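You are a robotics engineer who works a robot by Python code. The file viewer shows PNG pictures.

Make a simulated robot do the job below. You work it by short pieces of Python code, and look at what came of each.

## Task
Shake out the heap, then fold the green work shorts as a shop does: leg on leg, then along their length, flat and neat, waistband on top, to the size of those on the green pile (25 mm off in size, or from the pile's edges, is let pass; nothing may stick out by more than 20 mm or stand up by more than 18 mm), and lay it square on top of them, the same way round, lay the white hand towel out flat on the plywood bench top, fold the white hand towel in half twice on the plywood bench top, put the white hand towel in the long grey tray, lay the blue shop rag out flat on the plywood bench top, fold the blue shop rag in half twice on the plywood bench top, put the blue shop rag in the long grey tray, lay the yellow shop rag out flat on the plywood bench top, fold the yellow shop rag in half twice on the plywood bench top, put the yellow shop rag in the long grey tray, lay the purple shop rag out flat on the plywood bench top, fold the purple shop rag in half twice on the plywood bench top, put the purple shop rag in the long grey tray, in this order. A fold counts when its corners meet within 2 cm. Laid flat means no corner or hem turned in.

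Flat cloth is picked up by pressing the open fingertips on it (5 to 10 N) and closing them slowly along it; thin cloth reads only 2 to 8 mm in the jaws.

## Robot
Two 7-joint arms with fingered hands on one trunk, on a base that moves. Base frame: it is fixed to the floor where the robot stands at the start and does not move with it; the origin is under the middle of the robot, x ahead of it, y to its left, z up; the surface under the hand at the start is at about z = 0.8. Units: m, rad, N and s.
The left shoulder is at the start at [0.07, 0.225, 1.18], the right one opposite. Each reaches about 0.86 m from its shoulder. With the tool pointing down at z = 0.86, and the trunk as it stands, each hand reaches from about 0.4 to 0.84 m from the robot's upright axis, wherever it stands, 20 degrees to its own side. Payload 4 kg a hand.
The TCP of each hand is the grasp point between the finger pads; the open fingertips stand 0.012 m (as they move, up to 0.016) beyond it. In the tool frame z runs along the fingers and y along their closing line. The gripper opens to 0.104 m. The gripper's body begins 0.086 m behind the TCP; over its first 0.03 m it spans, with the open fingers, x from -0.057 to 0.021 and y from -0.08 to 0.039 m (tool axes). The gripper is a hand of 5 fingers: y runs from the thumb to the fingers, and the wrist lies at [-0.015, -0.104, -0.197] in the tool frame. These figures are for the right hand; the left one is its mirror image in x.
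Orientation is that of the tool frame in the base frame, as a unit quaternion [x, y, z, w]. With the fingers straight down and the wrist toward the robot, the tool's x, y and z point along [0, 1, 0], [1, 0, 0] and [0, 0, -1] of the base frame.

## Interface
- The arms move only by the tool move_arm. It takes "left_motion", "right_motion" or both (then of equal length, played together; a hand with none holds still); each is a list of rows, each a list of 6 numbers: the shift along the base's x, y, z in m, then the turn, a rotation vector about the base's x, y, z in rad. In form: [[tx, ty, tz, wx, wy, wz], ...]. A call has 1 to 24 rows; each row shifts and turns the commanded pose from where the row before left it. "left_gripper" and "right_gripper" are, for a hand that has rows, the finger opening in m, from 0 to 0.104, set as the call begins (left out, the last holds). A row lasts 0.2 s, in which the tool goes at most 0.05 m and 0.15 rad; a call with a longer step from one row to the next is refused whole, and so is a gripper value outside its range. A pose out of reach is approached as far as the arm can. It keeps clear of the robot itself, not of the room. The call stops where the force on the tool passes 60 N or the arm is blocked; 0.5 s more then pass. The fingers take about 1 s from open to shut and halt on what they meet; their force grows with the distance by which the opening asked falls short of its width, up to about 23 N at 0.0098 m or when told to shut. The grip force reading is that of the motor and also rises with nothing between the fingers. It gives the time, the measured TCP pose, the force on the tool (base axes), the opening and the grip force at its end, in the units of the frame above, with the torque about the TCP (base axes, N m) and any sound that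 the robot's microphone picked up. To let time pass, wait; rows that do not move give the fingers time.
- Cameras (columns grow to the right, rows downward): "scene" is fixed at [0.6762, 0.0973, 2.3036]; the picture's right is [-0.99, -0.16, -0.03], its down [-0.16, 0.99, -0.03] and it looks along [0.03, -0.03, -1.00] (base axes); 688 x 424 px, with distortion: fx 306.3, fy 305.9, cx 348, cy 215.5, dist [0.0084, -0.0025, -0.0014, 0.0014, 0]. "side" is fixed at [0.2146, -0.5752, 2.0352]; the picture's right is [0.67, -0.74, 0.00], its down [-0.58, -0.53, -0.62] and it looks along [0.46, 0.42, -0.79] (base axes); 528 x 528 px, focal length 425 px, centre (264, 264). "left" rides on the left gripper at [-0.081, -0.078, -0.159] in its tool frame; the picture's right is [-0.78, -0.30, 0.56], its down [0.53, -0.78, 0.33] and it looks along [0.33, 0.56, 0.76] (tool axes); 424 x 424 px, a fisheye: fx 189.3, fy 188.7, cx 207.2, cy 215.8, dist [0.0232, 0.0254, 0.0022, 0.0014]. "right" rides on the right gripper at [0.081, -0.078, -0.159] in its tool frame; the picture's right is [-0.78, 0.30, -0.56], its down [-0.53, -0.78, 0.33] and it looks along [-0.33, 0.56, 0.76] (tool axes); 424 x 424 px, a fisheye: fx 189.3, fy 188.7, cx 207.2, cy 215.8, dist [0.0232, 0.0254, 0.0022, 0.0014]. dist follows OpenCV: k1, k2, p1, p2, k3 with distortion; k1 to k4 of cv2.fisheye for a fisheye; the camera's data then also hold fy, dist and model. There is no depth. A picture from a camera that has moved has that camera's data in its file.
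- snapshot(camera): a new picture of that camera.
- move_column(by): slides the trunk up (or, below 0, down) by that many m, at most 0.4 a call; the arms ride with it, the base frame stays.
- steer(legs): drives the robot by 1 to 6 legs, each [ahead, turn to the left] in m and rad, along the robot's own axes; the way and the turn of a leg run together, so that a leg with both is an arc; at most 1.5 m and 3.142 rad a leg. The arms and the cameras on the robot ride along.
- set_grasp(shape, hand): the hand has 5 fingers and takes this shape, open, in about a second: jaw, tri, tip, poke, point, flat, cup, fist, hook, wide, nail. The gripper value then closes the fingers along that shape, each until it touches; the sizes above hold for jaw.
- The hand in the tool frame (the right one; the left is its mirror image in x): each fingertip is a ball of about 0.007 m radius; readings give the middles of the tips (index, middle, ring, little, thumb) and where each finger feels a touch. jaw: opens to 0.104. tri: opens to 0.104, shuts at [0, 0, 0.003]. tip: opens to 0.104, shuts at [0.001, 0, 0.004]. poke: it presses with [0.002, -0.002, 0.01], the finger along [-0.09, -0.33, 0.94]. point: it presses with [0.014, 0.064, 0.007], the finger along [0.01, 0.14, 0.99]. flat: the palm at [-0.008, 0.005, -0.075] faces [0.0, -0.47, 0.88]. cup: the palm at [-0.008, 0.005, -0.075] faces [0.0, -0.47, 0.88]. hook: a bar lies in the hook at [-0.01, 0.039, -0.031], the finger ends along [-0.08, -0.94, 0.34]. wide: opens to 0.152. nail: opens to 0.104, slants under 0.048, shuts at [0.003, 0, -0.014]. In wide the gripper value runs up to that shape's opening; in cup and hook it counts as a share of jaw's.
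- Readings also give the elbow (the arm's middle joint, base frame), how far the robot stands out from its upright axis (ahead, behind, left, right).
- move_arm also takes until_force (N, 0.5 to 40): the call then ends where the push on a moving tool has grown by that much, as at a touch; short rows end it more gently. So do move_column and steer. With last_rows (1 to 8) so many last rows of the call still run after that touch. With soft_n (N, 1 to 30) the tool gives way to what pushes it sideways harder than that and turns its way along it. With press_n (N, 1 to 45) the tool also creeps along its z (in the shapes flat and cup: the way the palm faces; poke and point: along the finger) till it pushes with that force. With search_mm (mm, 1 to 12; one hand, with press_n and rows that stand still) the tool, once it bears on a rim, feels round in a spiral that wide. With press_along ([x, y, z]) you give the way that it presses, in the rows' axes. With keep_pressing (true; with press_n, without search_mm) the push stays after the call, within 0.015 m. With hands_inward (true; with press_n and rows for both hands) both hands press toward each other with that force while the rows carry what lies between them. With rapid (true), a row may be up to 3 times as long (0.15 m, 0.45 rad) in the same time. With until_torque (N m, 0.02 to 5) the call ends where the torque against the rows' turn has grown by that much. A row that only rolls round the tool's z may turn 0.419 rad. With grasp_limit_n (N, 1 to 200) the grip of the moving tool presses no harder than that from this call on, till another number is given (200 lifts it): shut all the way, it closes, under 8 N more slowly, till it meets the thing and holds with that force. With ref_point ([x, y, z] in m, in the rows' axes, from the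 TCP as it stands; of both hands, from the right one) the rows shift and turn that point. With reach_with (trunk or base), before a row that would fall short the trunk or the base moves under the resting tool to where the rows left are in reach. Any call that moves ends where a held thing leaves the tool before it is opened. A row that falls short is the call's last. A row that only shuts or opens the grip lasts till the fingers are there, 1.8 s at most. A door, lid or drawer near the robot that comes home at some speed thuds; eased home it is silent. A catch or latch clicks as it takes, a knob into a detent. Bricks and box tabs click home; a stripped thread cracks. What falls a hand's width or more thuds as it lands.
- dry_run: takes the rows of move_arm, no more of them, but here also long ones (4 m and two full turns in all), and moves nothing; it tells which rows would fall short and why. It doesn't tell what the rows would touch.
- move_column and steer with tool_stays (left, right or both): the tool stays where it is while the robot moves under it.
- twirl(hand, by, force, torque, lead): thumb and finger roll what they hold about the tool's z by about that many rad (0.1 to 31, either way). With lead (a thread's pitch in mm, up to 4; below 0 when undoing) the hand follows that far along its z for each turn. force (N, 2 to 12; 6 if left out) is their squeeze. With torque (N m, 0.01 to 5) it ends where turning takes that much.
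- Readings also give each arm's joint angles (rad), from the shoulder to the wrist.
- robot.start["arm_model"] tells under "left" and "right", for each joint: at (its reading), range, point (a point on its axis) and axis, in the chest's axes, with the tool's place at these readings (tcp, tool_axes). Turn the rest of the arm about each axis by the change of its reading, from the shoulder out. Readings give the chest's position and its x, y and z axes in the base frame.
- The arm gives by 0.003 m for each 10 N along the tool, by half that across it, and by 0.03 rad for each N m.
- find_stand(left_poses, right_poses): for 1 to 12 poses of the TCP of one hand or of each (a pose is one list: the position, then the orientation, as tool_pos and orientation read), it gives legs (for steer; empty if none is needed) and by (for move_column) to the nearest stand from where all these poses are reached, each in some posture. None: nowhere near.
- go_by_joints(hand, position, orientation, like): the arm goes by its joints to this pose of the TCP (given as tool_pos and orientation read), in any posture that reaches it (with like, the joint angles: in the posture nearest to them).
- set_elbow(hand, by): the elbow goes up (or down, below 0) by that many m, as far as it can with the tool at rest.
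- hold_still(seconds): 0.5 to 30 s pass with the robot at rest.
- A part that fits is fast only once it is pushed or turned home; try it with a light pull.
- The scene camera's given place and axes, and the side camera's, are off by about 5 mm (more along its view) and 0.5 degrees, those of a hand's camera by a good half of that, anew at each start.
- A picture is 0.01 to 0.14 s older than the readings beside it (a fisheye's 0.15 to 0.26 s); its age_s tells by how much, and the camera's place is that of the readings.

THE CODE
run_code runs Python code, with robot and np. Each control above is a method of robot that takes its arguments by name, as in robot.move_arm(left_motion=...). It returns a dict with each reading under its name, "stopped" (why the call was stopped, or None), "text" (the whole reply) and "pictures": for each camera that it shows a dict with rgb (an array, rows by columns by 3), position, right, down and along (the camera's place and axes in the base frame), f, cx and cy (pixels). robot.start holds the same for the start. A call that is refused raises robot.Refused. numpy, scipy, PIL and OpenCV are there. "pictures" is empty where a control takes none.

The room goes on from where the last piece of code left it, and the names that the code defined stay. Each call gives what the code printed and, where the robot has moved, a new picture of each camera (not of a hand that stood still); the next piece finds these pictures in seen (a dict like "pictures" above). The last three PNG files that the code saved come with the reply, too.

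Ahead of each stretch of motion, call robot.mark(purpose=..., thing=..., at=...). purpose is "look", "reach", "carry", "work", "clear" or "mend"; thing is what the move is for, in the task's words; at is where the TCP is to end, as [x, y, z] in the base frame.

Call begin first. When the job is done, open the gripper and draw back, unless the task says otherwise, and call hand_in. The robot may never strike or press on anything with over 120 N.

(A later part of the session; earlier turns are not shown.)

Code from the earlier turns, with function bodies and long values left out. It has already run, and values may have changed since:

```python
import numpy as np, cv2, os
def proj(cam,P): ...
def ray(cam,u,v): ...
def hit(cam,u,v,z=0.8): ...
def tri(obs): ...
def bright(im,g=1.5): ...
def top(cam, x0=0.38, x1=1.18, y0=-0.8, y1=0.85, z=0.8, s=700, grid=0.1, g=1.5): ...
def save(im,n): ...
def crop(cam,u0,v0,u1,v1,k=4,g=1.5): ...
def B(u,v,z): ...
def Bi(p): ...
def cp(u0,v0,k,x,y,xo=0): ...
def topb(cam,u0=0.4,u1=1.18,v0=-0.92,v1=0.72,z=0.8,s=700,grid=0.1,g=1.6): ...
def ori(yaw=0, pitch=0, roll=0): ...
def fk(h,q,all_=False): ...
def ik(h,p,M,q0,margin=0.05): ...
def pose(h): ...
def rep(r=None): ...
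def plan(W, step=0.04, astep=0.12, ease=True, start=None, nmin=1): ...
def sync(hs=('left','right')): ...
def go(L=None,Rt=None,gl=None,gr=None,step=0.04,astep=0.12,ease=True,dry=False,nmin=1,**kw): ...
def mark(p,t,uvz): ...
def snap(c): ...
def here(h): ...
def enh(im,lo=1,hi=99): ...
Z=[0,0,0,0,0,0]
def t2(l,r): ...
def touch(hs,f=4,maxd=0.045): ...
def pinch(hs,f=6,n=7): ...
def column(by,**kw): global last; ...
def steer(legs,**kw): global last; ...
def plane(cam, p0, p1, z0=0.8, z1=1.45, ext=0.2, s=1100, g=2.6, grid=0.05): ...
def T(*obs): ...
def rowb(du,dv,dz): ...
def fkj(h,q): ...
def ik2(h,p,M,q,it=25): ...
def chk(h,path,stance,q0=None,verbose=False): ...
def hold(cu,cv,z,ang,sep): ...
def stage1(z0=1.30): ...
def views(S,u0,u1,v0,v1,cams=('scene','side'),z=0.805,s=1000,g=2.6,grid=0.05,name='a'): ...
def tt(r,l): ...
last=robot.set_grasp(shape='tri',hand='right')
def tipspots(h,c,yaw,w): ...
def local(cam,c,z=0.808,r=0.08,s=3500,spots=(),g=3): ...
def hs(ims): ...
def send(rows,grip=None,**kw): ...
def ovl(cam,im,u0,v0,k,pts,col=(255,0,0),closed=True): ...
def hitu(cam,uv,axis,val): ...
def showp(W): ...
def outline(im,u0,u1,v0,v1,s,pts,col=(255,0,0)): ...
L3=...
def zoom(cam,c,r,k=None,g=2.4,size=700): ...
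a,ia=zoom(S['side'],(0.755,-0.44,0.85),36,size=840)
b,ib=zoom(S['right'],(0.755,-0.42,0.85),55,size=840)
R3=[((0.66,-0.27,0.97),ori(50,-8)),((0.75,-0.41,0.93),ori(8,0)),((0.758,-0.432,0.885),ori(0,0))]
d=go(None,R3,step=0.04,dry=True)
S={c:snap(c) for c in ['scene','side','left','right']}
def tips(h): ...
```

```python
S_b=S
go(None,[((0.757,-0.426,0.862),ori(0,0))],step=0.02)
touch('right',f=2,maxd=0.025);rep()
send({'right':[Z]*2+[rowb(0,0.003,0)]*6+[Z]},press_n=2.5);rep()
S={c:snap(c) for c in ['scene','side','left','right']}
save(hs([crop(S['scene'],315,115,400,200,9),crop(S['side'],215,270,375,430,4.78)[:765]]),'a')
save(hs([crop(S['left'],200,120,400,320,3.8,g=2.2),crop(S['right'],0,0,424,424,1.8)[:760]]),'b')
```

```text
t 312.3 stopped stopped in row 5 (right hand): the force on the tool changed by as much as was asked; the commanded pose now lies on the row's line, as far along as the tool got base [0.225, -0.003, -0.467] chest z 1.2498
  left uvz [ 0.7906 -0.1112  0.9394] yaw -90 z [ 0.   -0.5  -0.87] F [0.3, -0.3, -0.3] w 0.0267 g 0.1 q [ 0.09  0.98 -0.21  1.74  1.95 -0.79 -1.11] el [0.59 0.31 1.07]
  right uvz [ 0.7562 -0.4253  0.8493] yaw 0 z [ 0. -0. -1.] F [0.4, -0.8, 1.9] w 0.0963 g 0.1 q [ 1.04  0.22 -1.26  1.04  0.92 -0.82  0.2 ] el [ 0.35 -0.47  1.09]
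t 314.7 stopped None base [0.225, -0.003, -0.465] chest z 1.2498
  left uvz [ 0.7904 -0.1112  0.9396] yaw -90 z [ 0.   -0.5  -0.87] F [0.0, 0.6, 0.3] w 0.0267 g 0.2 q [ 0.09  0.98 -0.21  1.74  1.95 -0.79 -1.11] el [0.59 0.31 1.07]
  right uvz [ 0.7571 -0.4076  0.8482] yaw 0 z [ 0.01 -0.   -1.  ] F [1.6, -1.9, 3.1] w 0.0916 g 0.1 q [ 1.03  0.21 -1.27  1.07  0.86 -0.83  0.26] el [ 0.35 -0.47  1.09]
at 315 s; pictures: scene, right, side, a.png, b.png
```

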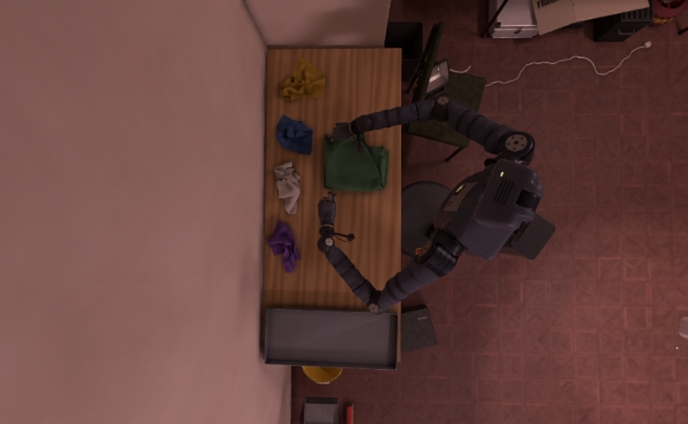

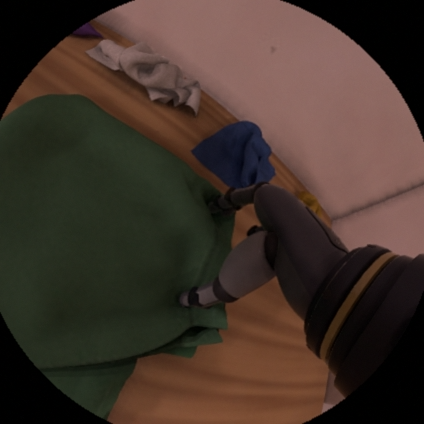

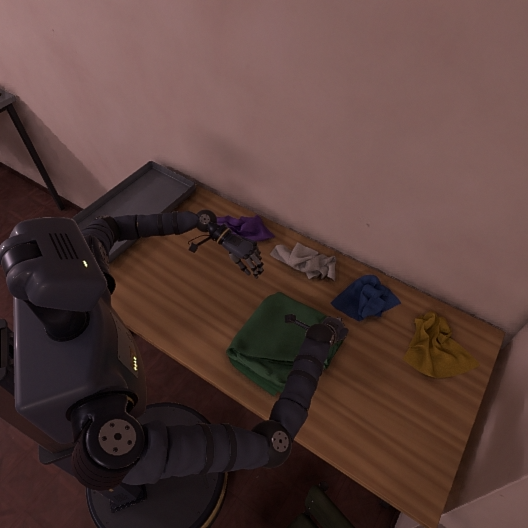

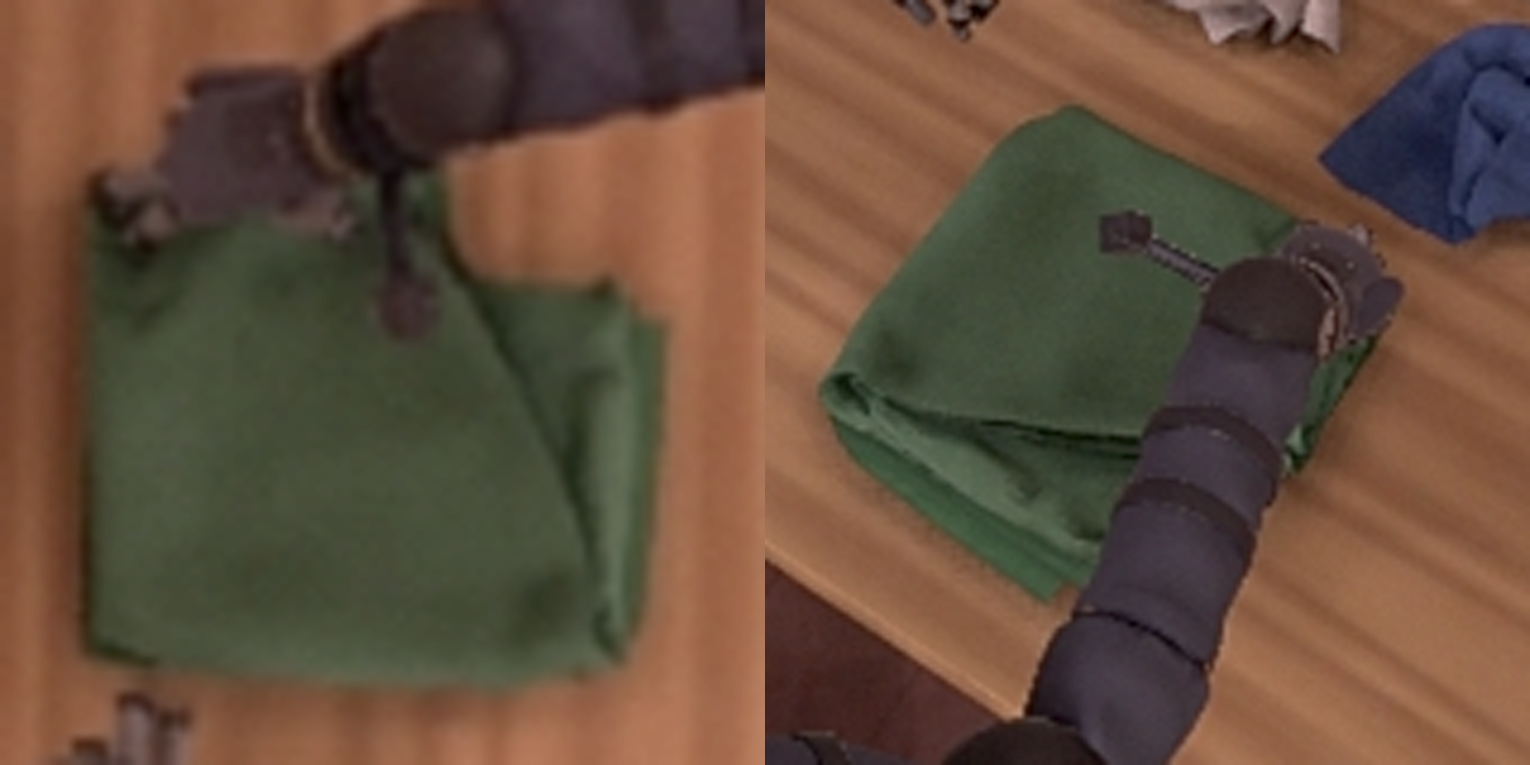

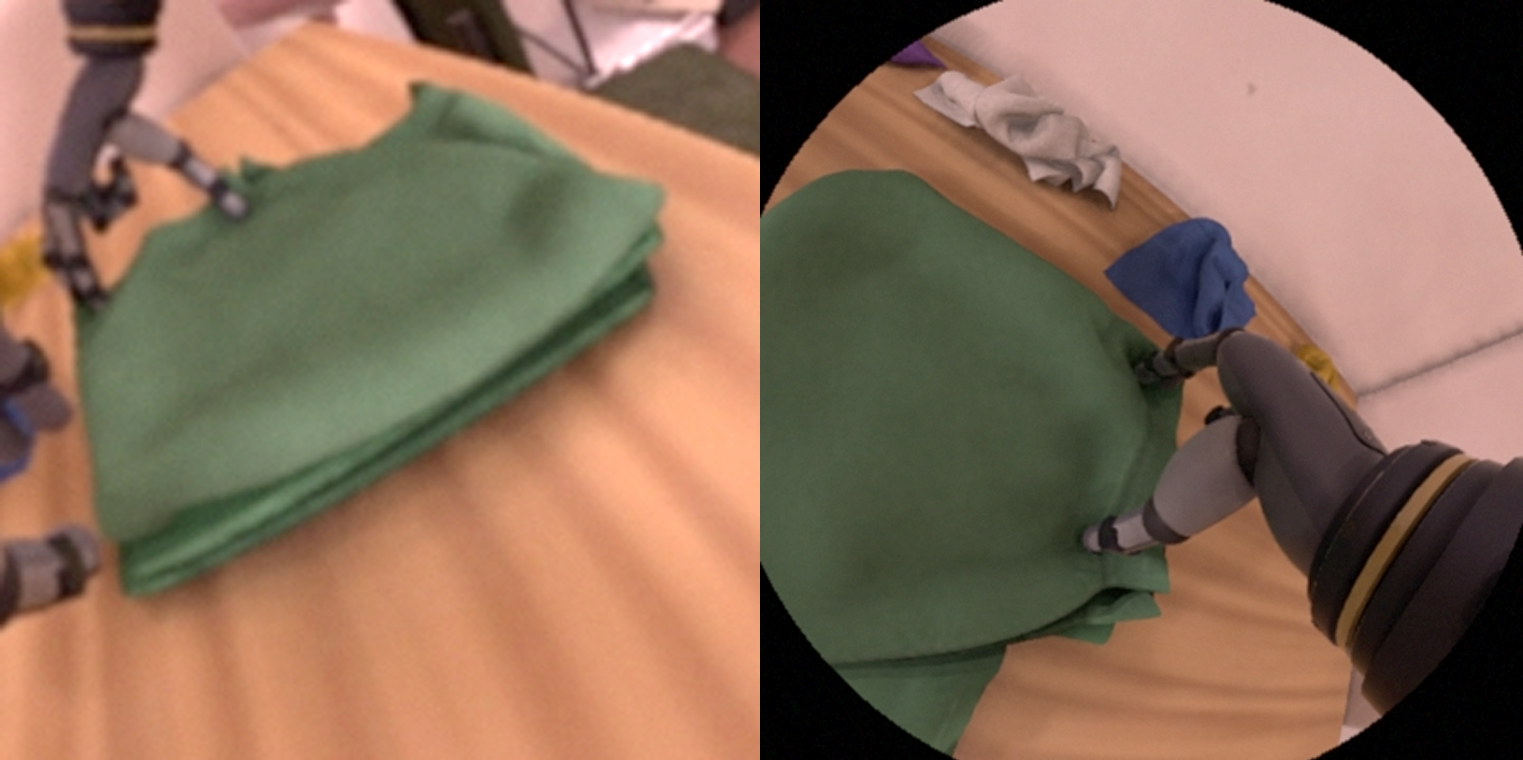

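```python
save(np.hstack([topb(X['right'],0.60,0.88,-0.50,-0.25,z=0.845,s=2400,g=2.4,grid=0.02) for X in [S_b,S]]+[topb(S['side'],0.60,0.88,-0.50,-0.25,z=0.845,s=2400,g=2.4,grid=0.02)]),'a')
print(tips('right').round(4),last['text'])
```

```text
[[ 0.8112 -0.399   0.8445]
 [ 0.8153 -0.4164  0.8454]
 [ 0.7502 -0.4334  0.9034]
 [ 0.7484 -0.4424  0.9106]
 [ 0.7011 -0.4059  0.8462]] t: 314.7
left_tool_pos: [0.7981, 0.0082, 0.9396]
left_orientation: [0.964, 0.074, 0.02, 0.256]
left_contact_force: [0.0, 0.6, 0.3]
left_ft_torque: [0.0, 0.01, 0.01]
left_width: 0.0267
left_finger_force: 0.2
left_shape: tri
left_fingertips: [[-0.0086, 0.02, 0.0036], [0.0097, 0.0201, 0.0041], [0.0251, -0.0068, -0.0557], [0.0362, -0.0075, -0.0614], [0.0002, -0.0211, 0.0031]]
left_joint angles: [0.091, 0.983, -0.206, 1.742, 1.948, -0.792, -1.114]
left_elbow: [0.5398, 0.3922, 1.0665]
right_tool_pos: [0.8095, -0.2899, 0.8482]
right_orientation: [0.65, 0.76, 0.002, 0.003]
right_contact_force: [1.6, -1.9, 3.1]
right_ft_torque: [0.02, -0.07, -0.03]
right_width: 0.0916
right_finger_force: 0.1
right_shape: tri
right_fingertips: [[0.0083, 0.0541, 0.0041], [-0.0091, 0.0581, 0.0032], [-0.0259, -0.0067, -0.0552], [-0.0349, -0.0085, -0.0624], [0.002, -0.056, 0.0016]]
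right_joint angles: [1.031, 0.206, -1.269, 1.073, 0.864, -0.831, 0.264]
right_elbow: [0.415, -0.4093, 1.0876]
right joints allow a turn about the tool's z of: [1.571, -0.873]
trunk travel left (down, up): [-0.745, 0.195]
robot x, y, heading: [0.225, -0.003, -0.465]
stands out: [0.726, 0.27, 0.572, 0.351]
chest position: [0.2204, -0.0056, 1.2498]
chest axes: [[0.8922, -0.4516, 0.0], [0.4516, 0.8922, 0.0], [0.0, 0.0, 1.0]]
at 315 s; pictures: a.png
```

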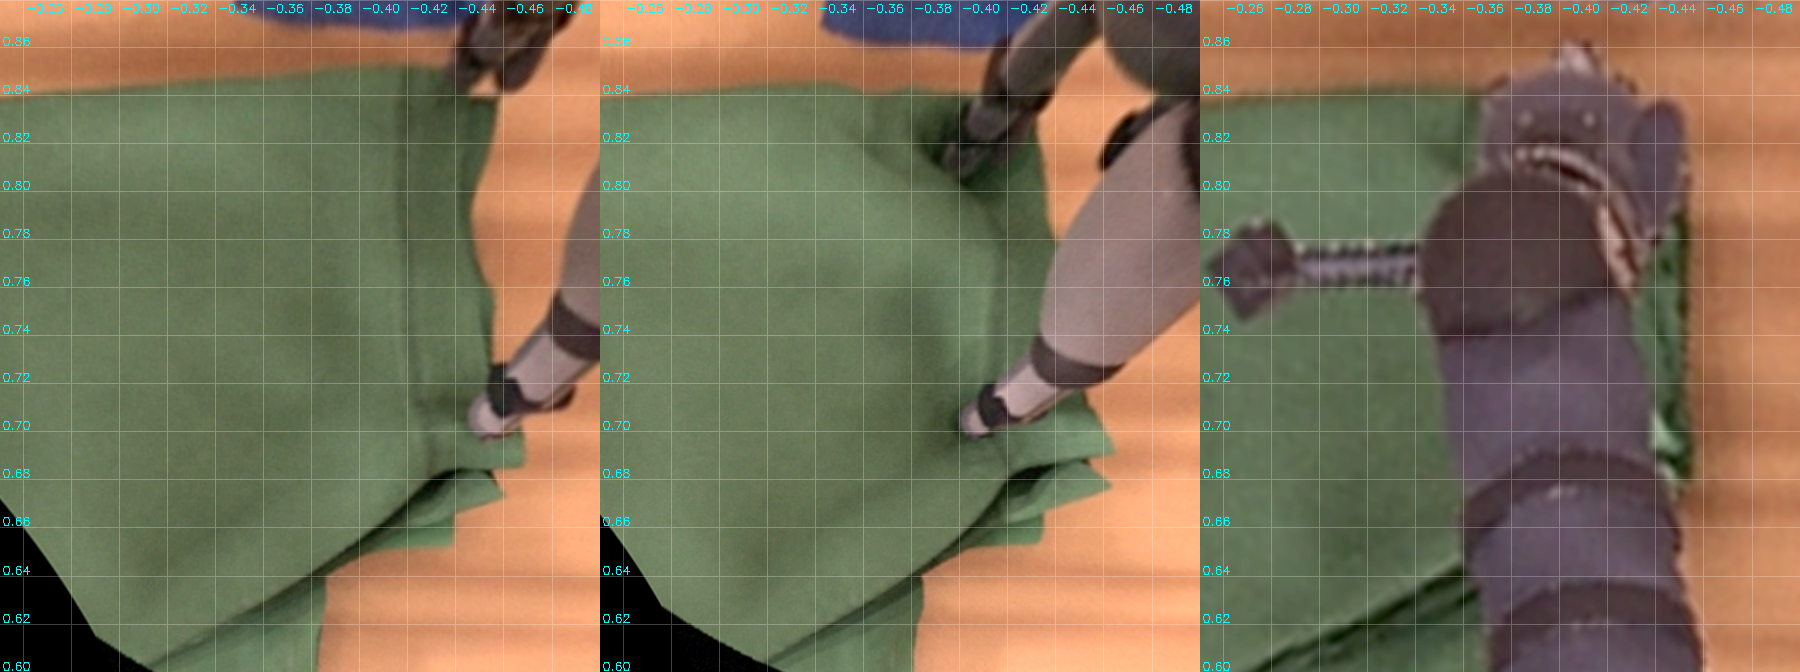

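```python
mark('work','green work shorts',(0.745,-0.48,0.84))
R3=[((0.757,-0.412,0.88),ori(0,0)),((0.75,-0.47,0.885),ori(0,0)),((0.745,-0.485,0.85),ori(0,0))]
go(None,R3,None,0.09,step=0.025);rep();print(tips('right').round(3))
S={c:snap(c) for c in ['scene','side','left','right']}
save(hs([crop(S['scene'],315,115,400,200,9),crop(S['side'],215,270,375,430,4.78)[:765]]),'a')
save(hs([crop(S['left'],200,120,400,320,3.8,g=2.2),crop(S['right'],0,0,424,424,1.8)[:760]]),'b')
```

```text
STOP stopped in row 4 (right hand): the held thing left the tool; the commanded pose is now the measured one
t 316.2 stopped stopped in row 4 (right hand): the held thing left the tool; the commanded pose is now the measured one base [0.2249, -0.003, -0.467] chest z 1.2493
  left uvz [ 0.7899 -0.1099  0.9388] yaw -90 z [ 0.   -0.5  -0.87] F [-0.2, 0.5, 0.4] w 0.0267 g 0.1 q [ 0.09  0.98 -0.21  1.74  1.95 -0.79 -1.11] el [0.59 0.31 1.07]
  right uvz [ 0.7569 -0.4143  0.8754] yaw 0 z [-0. -0. -1.] F [-0.1, 0.4, -0.5] w 0.0856 g 8.6 q [ 1.06  0.23 -1.24  1.13  0.89 -0.9   0.26] el [ 0.35 -0.48  1.1 ]
[[ 0.808 -0.406  0.87 ]
 [ 0.806 -0.423  0.872]
 [ 0.75  -0.439  0.933]
 [ 0.749 -0.45   0.939]
 [ 0.714 -0.415  0.872]]
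at 316 s; pictures: scene, right, side, a.png, b.png
```

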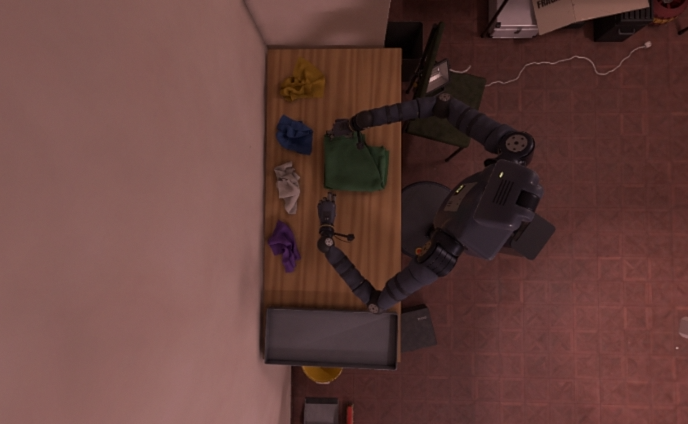

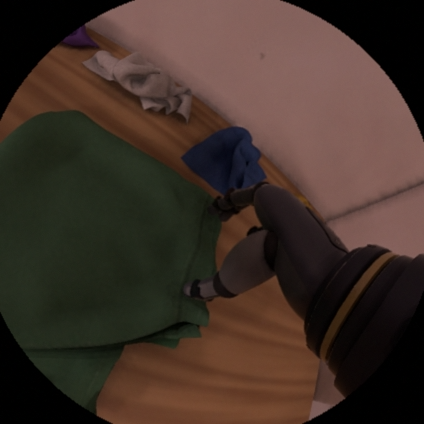

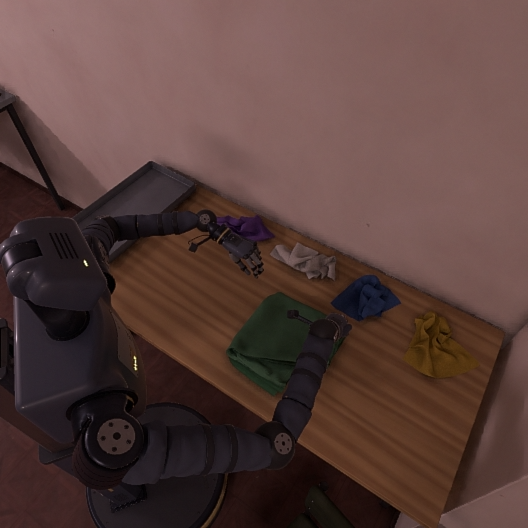

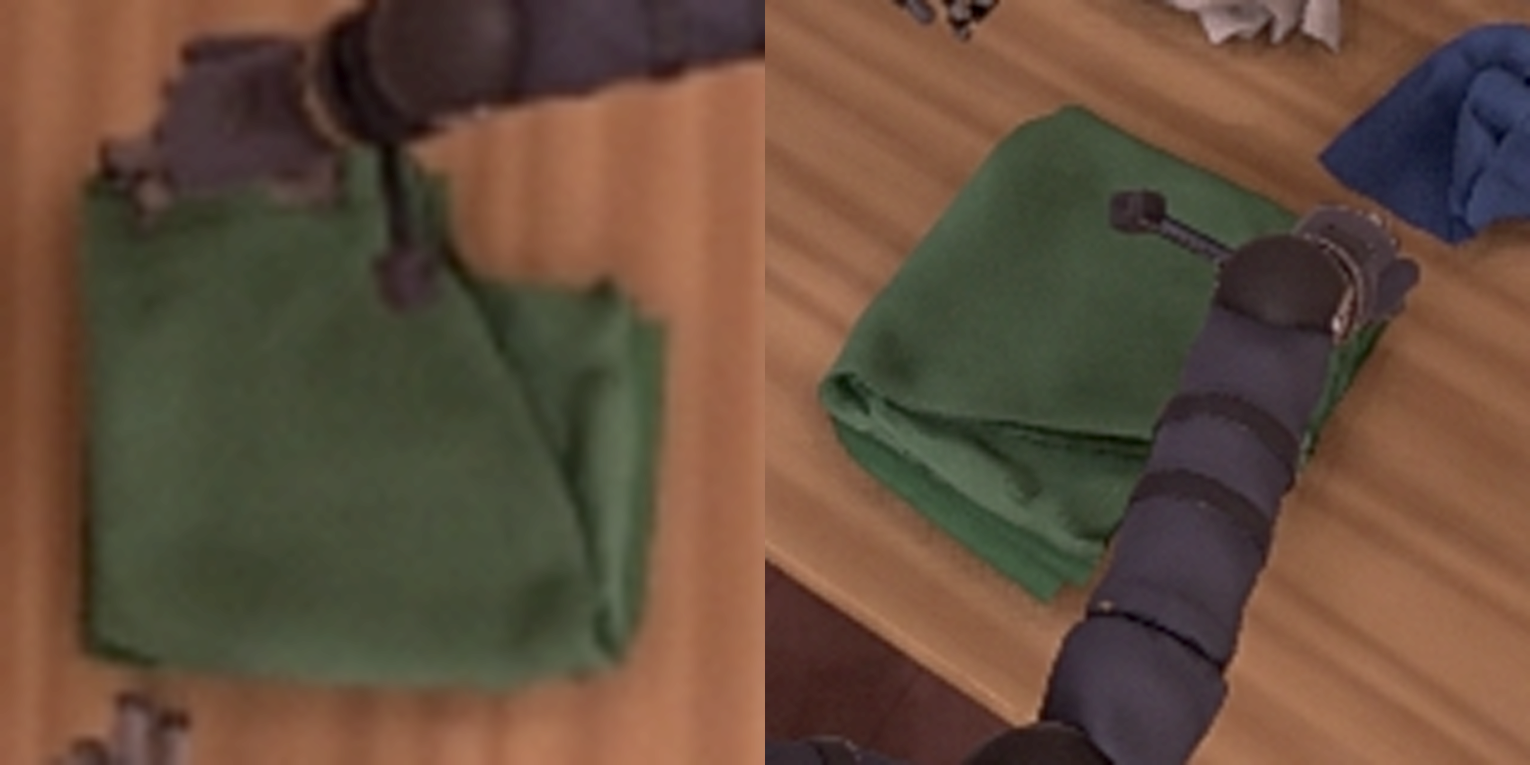

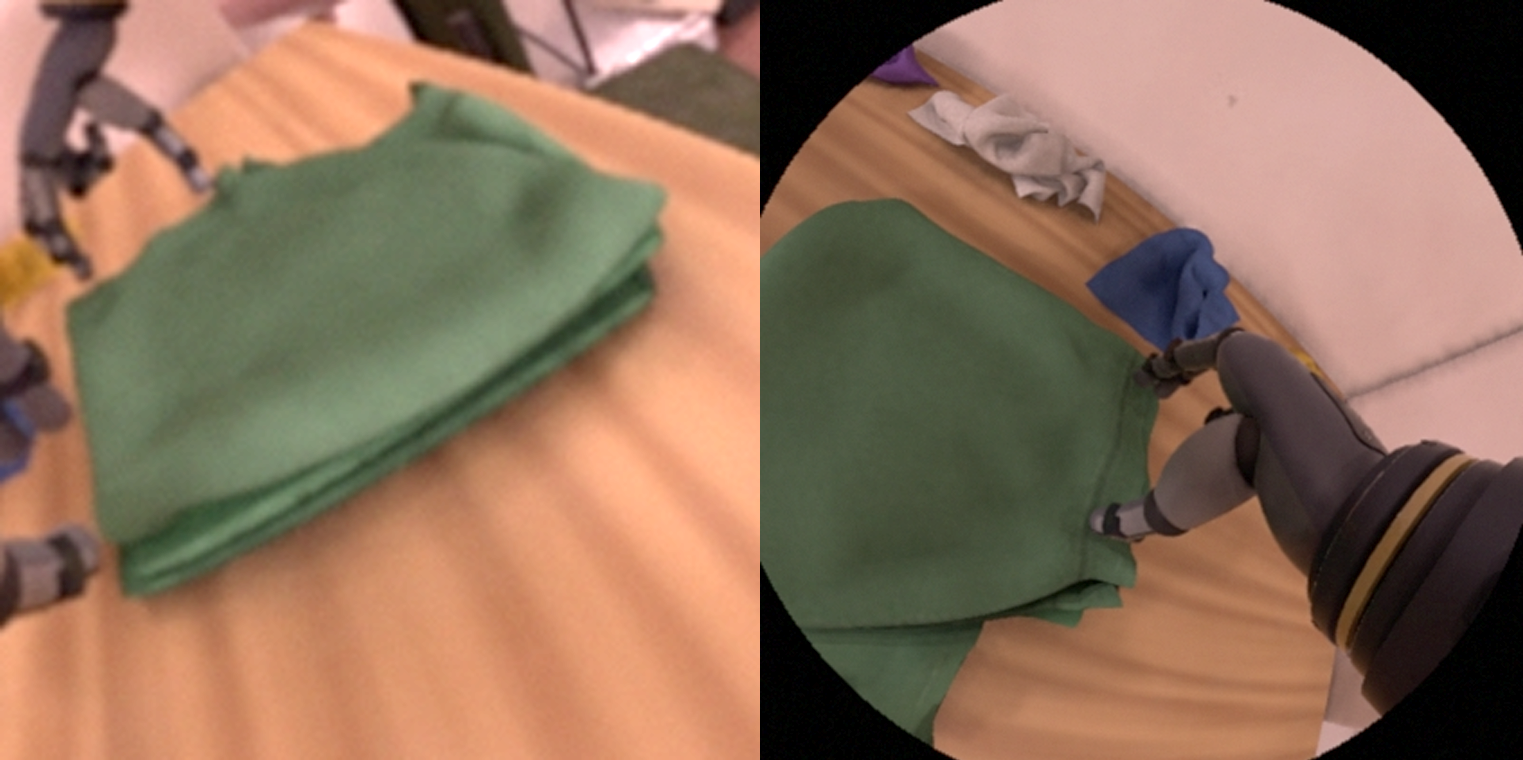

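```python
R3=[((0.75,-0.465,0.885),ori(0,0)),((0.743,-0.485,0.86),ori(0,0))]
go(None,R3,None,0.095,step=0.025);rep();print(tips('right').round(3))
S={c:snap(c) for c in ['scene','side','left','right']}
save(hs([crop(S['scene'],315,115,400,200,9),crop(S['side'],215,270,375,430,4.78)[:765]]),'a')
save(hs([crop(S['left'],200,120,400,320,3.8,g=2.2),crop(S['right'],0,0,424,424,1.8)[:760]]),'b')
save(np.hstack([topb(S[c],0.60,0.88,-0.50,-0.25,z=0.845,s=2400,g=2.4,grid=0.02) for c in ['scene','right','left']]),'c')
```

```text
t 317.7 stopped None base [0.225, -0.003, -0.467] chest z 1.2499
  left uvz [ 0.7897 -0.1108  0.9397] yaw -90 z [ 0.   -0.5  -0.87] F [0.6, -0.1, 0.3] w 0.0267 g 0.0 q [ 0.09  0.98 -0.21  1.74  1.95 -0.79 -1.11] el [0.59 0.31 1.07]
  right uvz [ 0.7433 -0.484   0.8612] yaw 0 z [ 0. -0. -1.] F [-1.1, 0.0, -1.4] w 0.0946 g 0.0 q [ 1.05  0.29 -1.19  1.    1.03 -0.83  0.02] el [ 0.33 -0.49  1.1 ]
[[ 0.798 -0.476  0.857]
 [ 0.797 -0.493  0.857]
 [ 0.737 -0.509  0.917]
 [ 0.736 -0.52   0.923]
 [ 0.687 -0.484  0.859]]
at 318 s; pictures: scene, right, side, a.png, b.png, c.png
```

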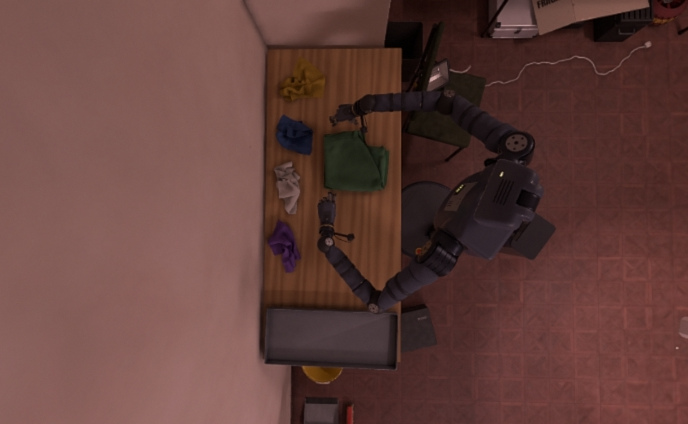

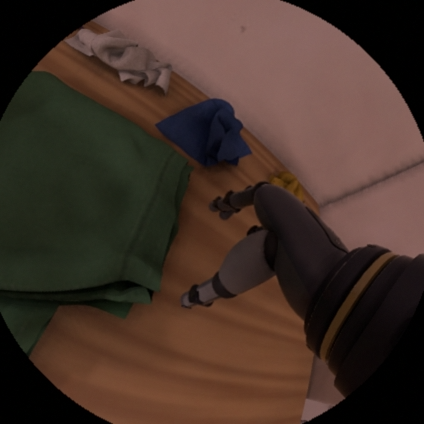

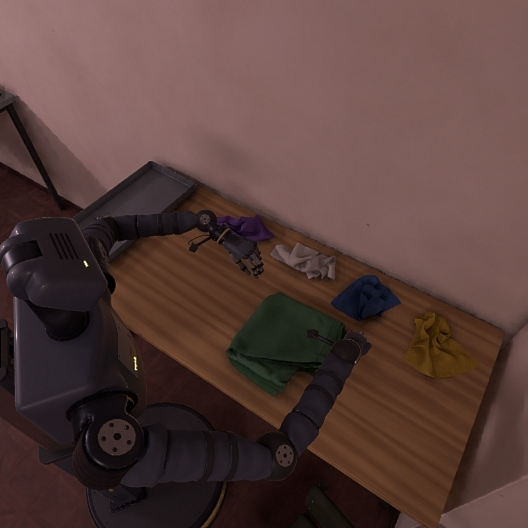

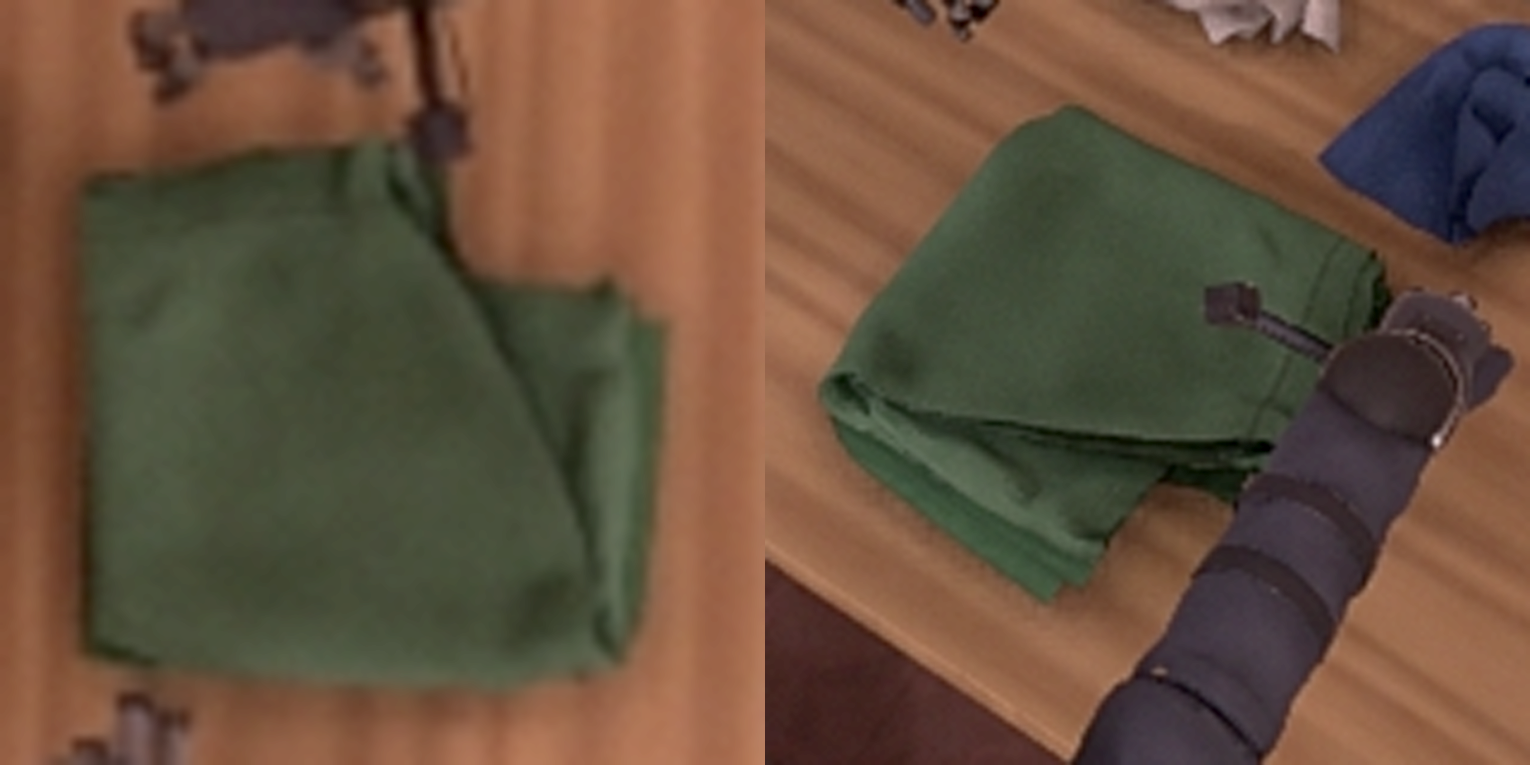

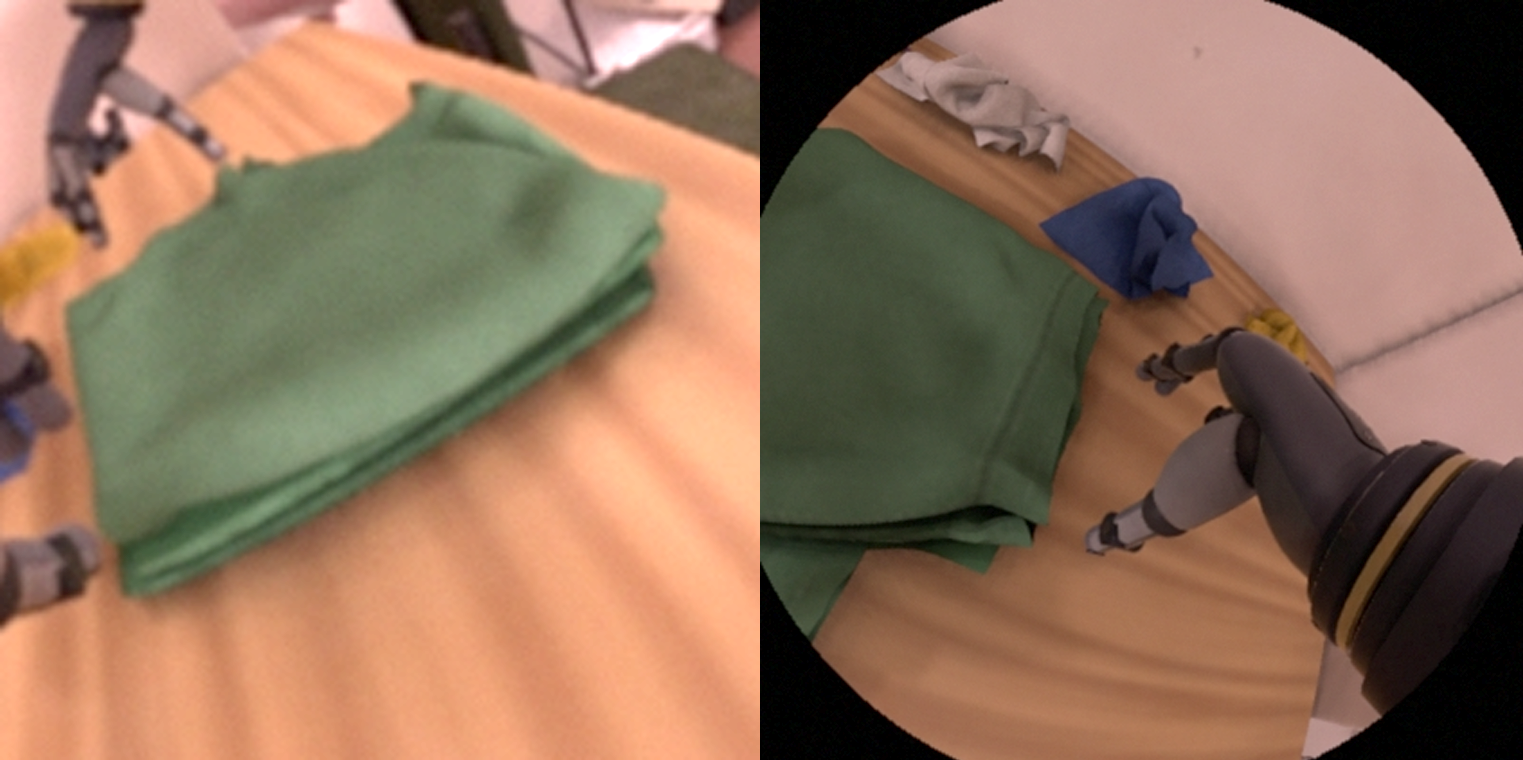

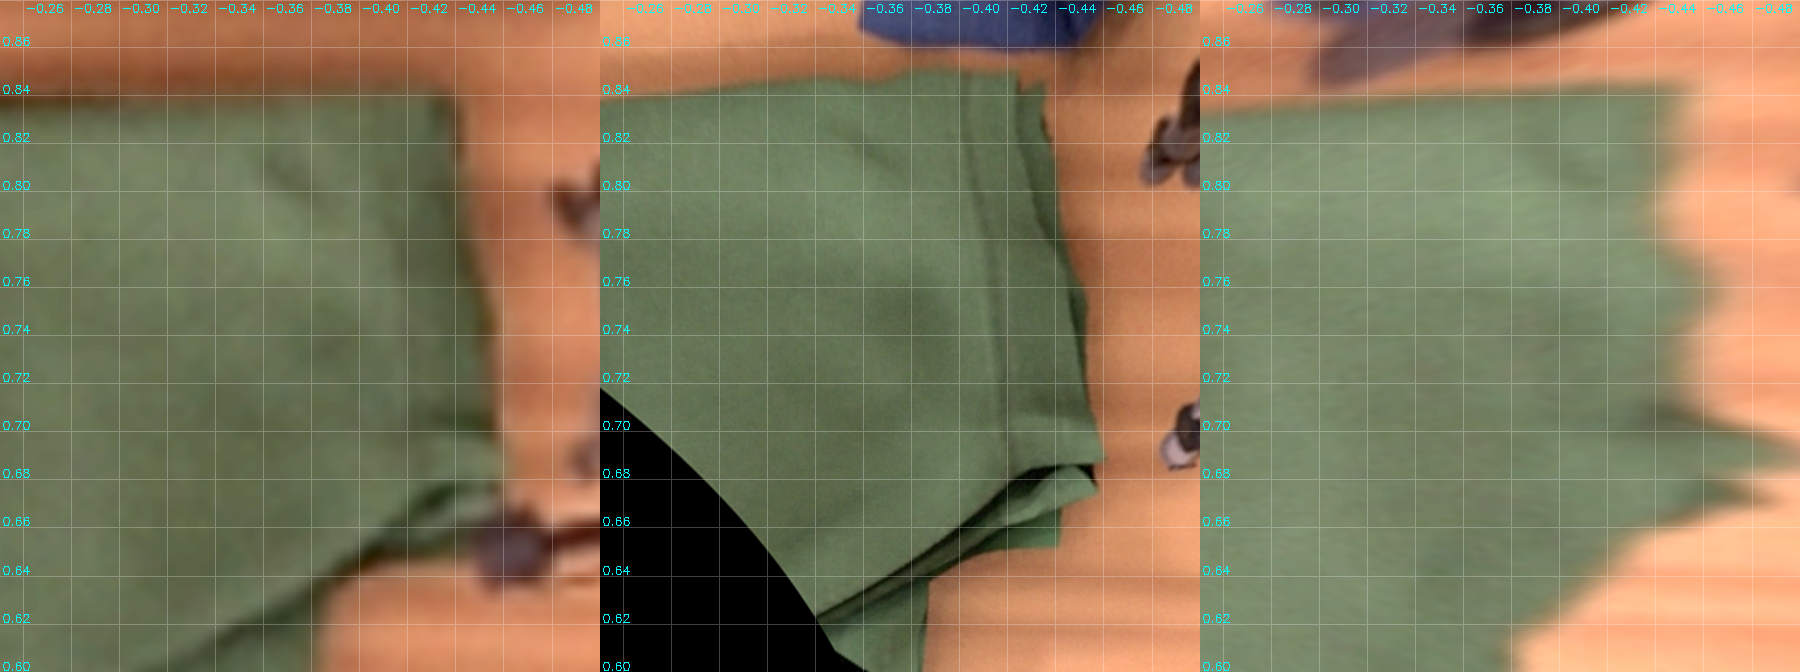

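```python
mark('work','green work shorts',(0.703,-0.408,0.85))
R3=[((0.725,-0.465,0.885),ori(0,0)),((0.705,-0.43,0.882),ori(0,0)),((0.703,-0.428,0.864),ori(0,0))]
go(None,R3,None,0.012,step=0.02);rep();print(tips('right').round(3))
touch('right',f=3,maxd=0.025)
send({'right':[Z]*2+[rowb(-0.0005,0.003,0)]*7+[Z]},press_n=5);rep();print(tips('right').round(3))
S={c:snap(c) for c in ['scene','side','left','right']}
save(hs([crop(S['scene'],315,115,400,200,9),crop(S['side'],215,270,375,430,4.78)[:765]]),'a')
save(hs([crop(S['left'],200,120,400,320,3.8,g=2.2),crop(S['right'],0,0,424,424,1.8)[:760]]),'b')
save(np.hstack([topb(S[c],0.60,0.88,-0.50,-0.25,z=0.845,s=2400,g=2.4,grid=0.02) for c in ['scene','right','left']]),'c')
```

```text
t 319.5 stopped None base [0.225, -0.003, -0.467] chest z 1.2497
  left uvz [ 0.7896 -0.1107  0.9397] yaw -90 z [ 0.   -0.5  -0.87] F [0.0, -0.6, 0.5] w 0.0267 g 0.1 q [ 0.09  0.98 -0.21  1.74  1.95 -0.79 -1.11] el [0.59 0.31 1.07]
  right uvz [ 0.7027 -0.4282  0.8651] yaw 0 z [-0. -0. -1.] F [0.5, 0.8, -0.7] w 0.0136 g 0.1 q [ 0.99  0.4  -1.24  1.36  0.84 -0.91  0.32] el [ 0.29 -0.51  1.08]
[[ 0.716 -0.42   0.86 ]
 [ 0.716 -0.437  0.861]
 [ 0.696 -0.453  0.921]
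 [ 0.695 -0.465  0.927]
 [ 0.688 -0.427  0.861]]
t 323.6 stopped None base [0.225, -0.003, -0.467] chest z 1.2488
  left uvz [ 0.7893 -0.1108  0.9399] yaw -90 z [ 0.   -0.5  -0.87] F [-0.2, -0.2, 0.0] w 0.0267 g 0.1 q [ 0.09  0.98 -0.21  1.74  1.95 -0.79 -1.11] el [0.59 0.31 1.07]
  right uvz [ 0.6987 -0.409   0.8483] yaw 0 z [ 0.01 -0.01 -1.  ] F [0.1, -2.3, 3.9] w 0.0116 g 0.1 q [ 0.95  0.38 -1.24  1.38  0.77 -0.9   0.38] el [ 0.3  -0.5   1.07]
[[ 0.712 -0.4    0.845]
 [ 0.712 -0.416  0.844]
 [ 0.692 -0.434  0.904]
 [ 0.691 -0.445  0.911]
 [ 0.685 -0.409  0.845]]
at 324 s; pictures: scene, right, side, a.png, b.png, c.png
```

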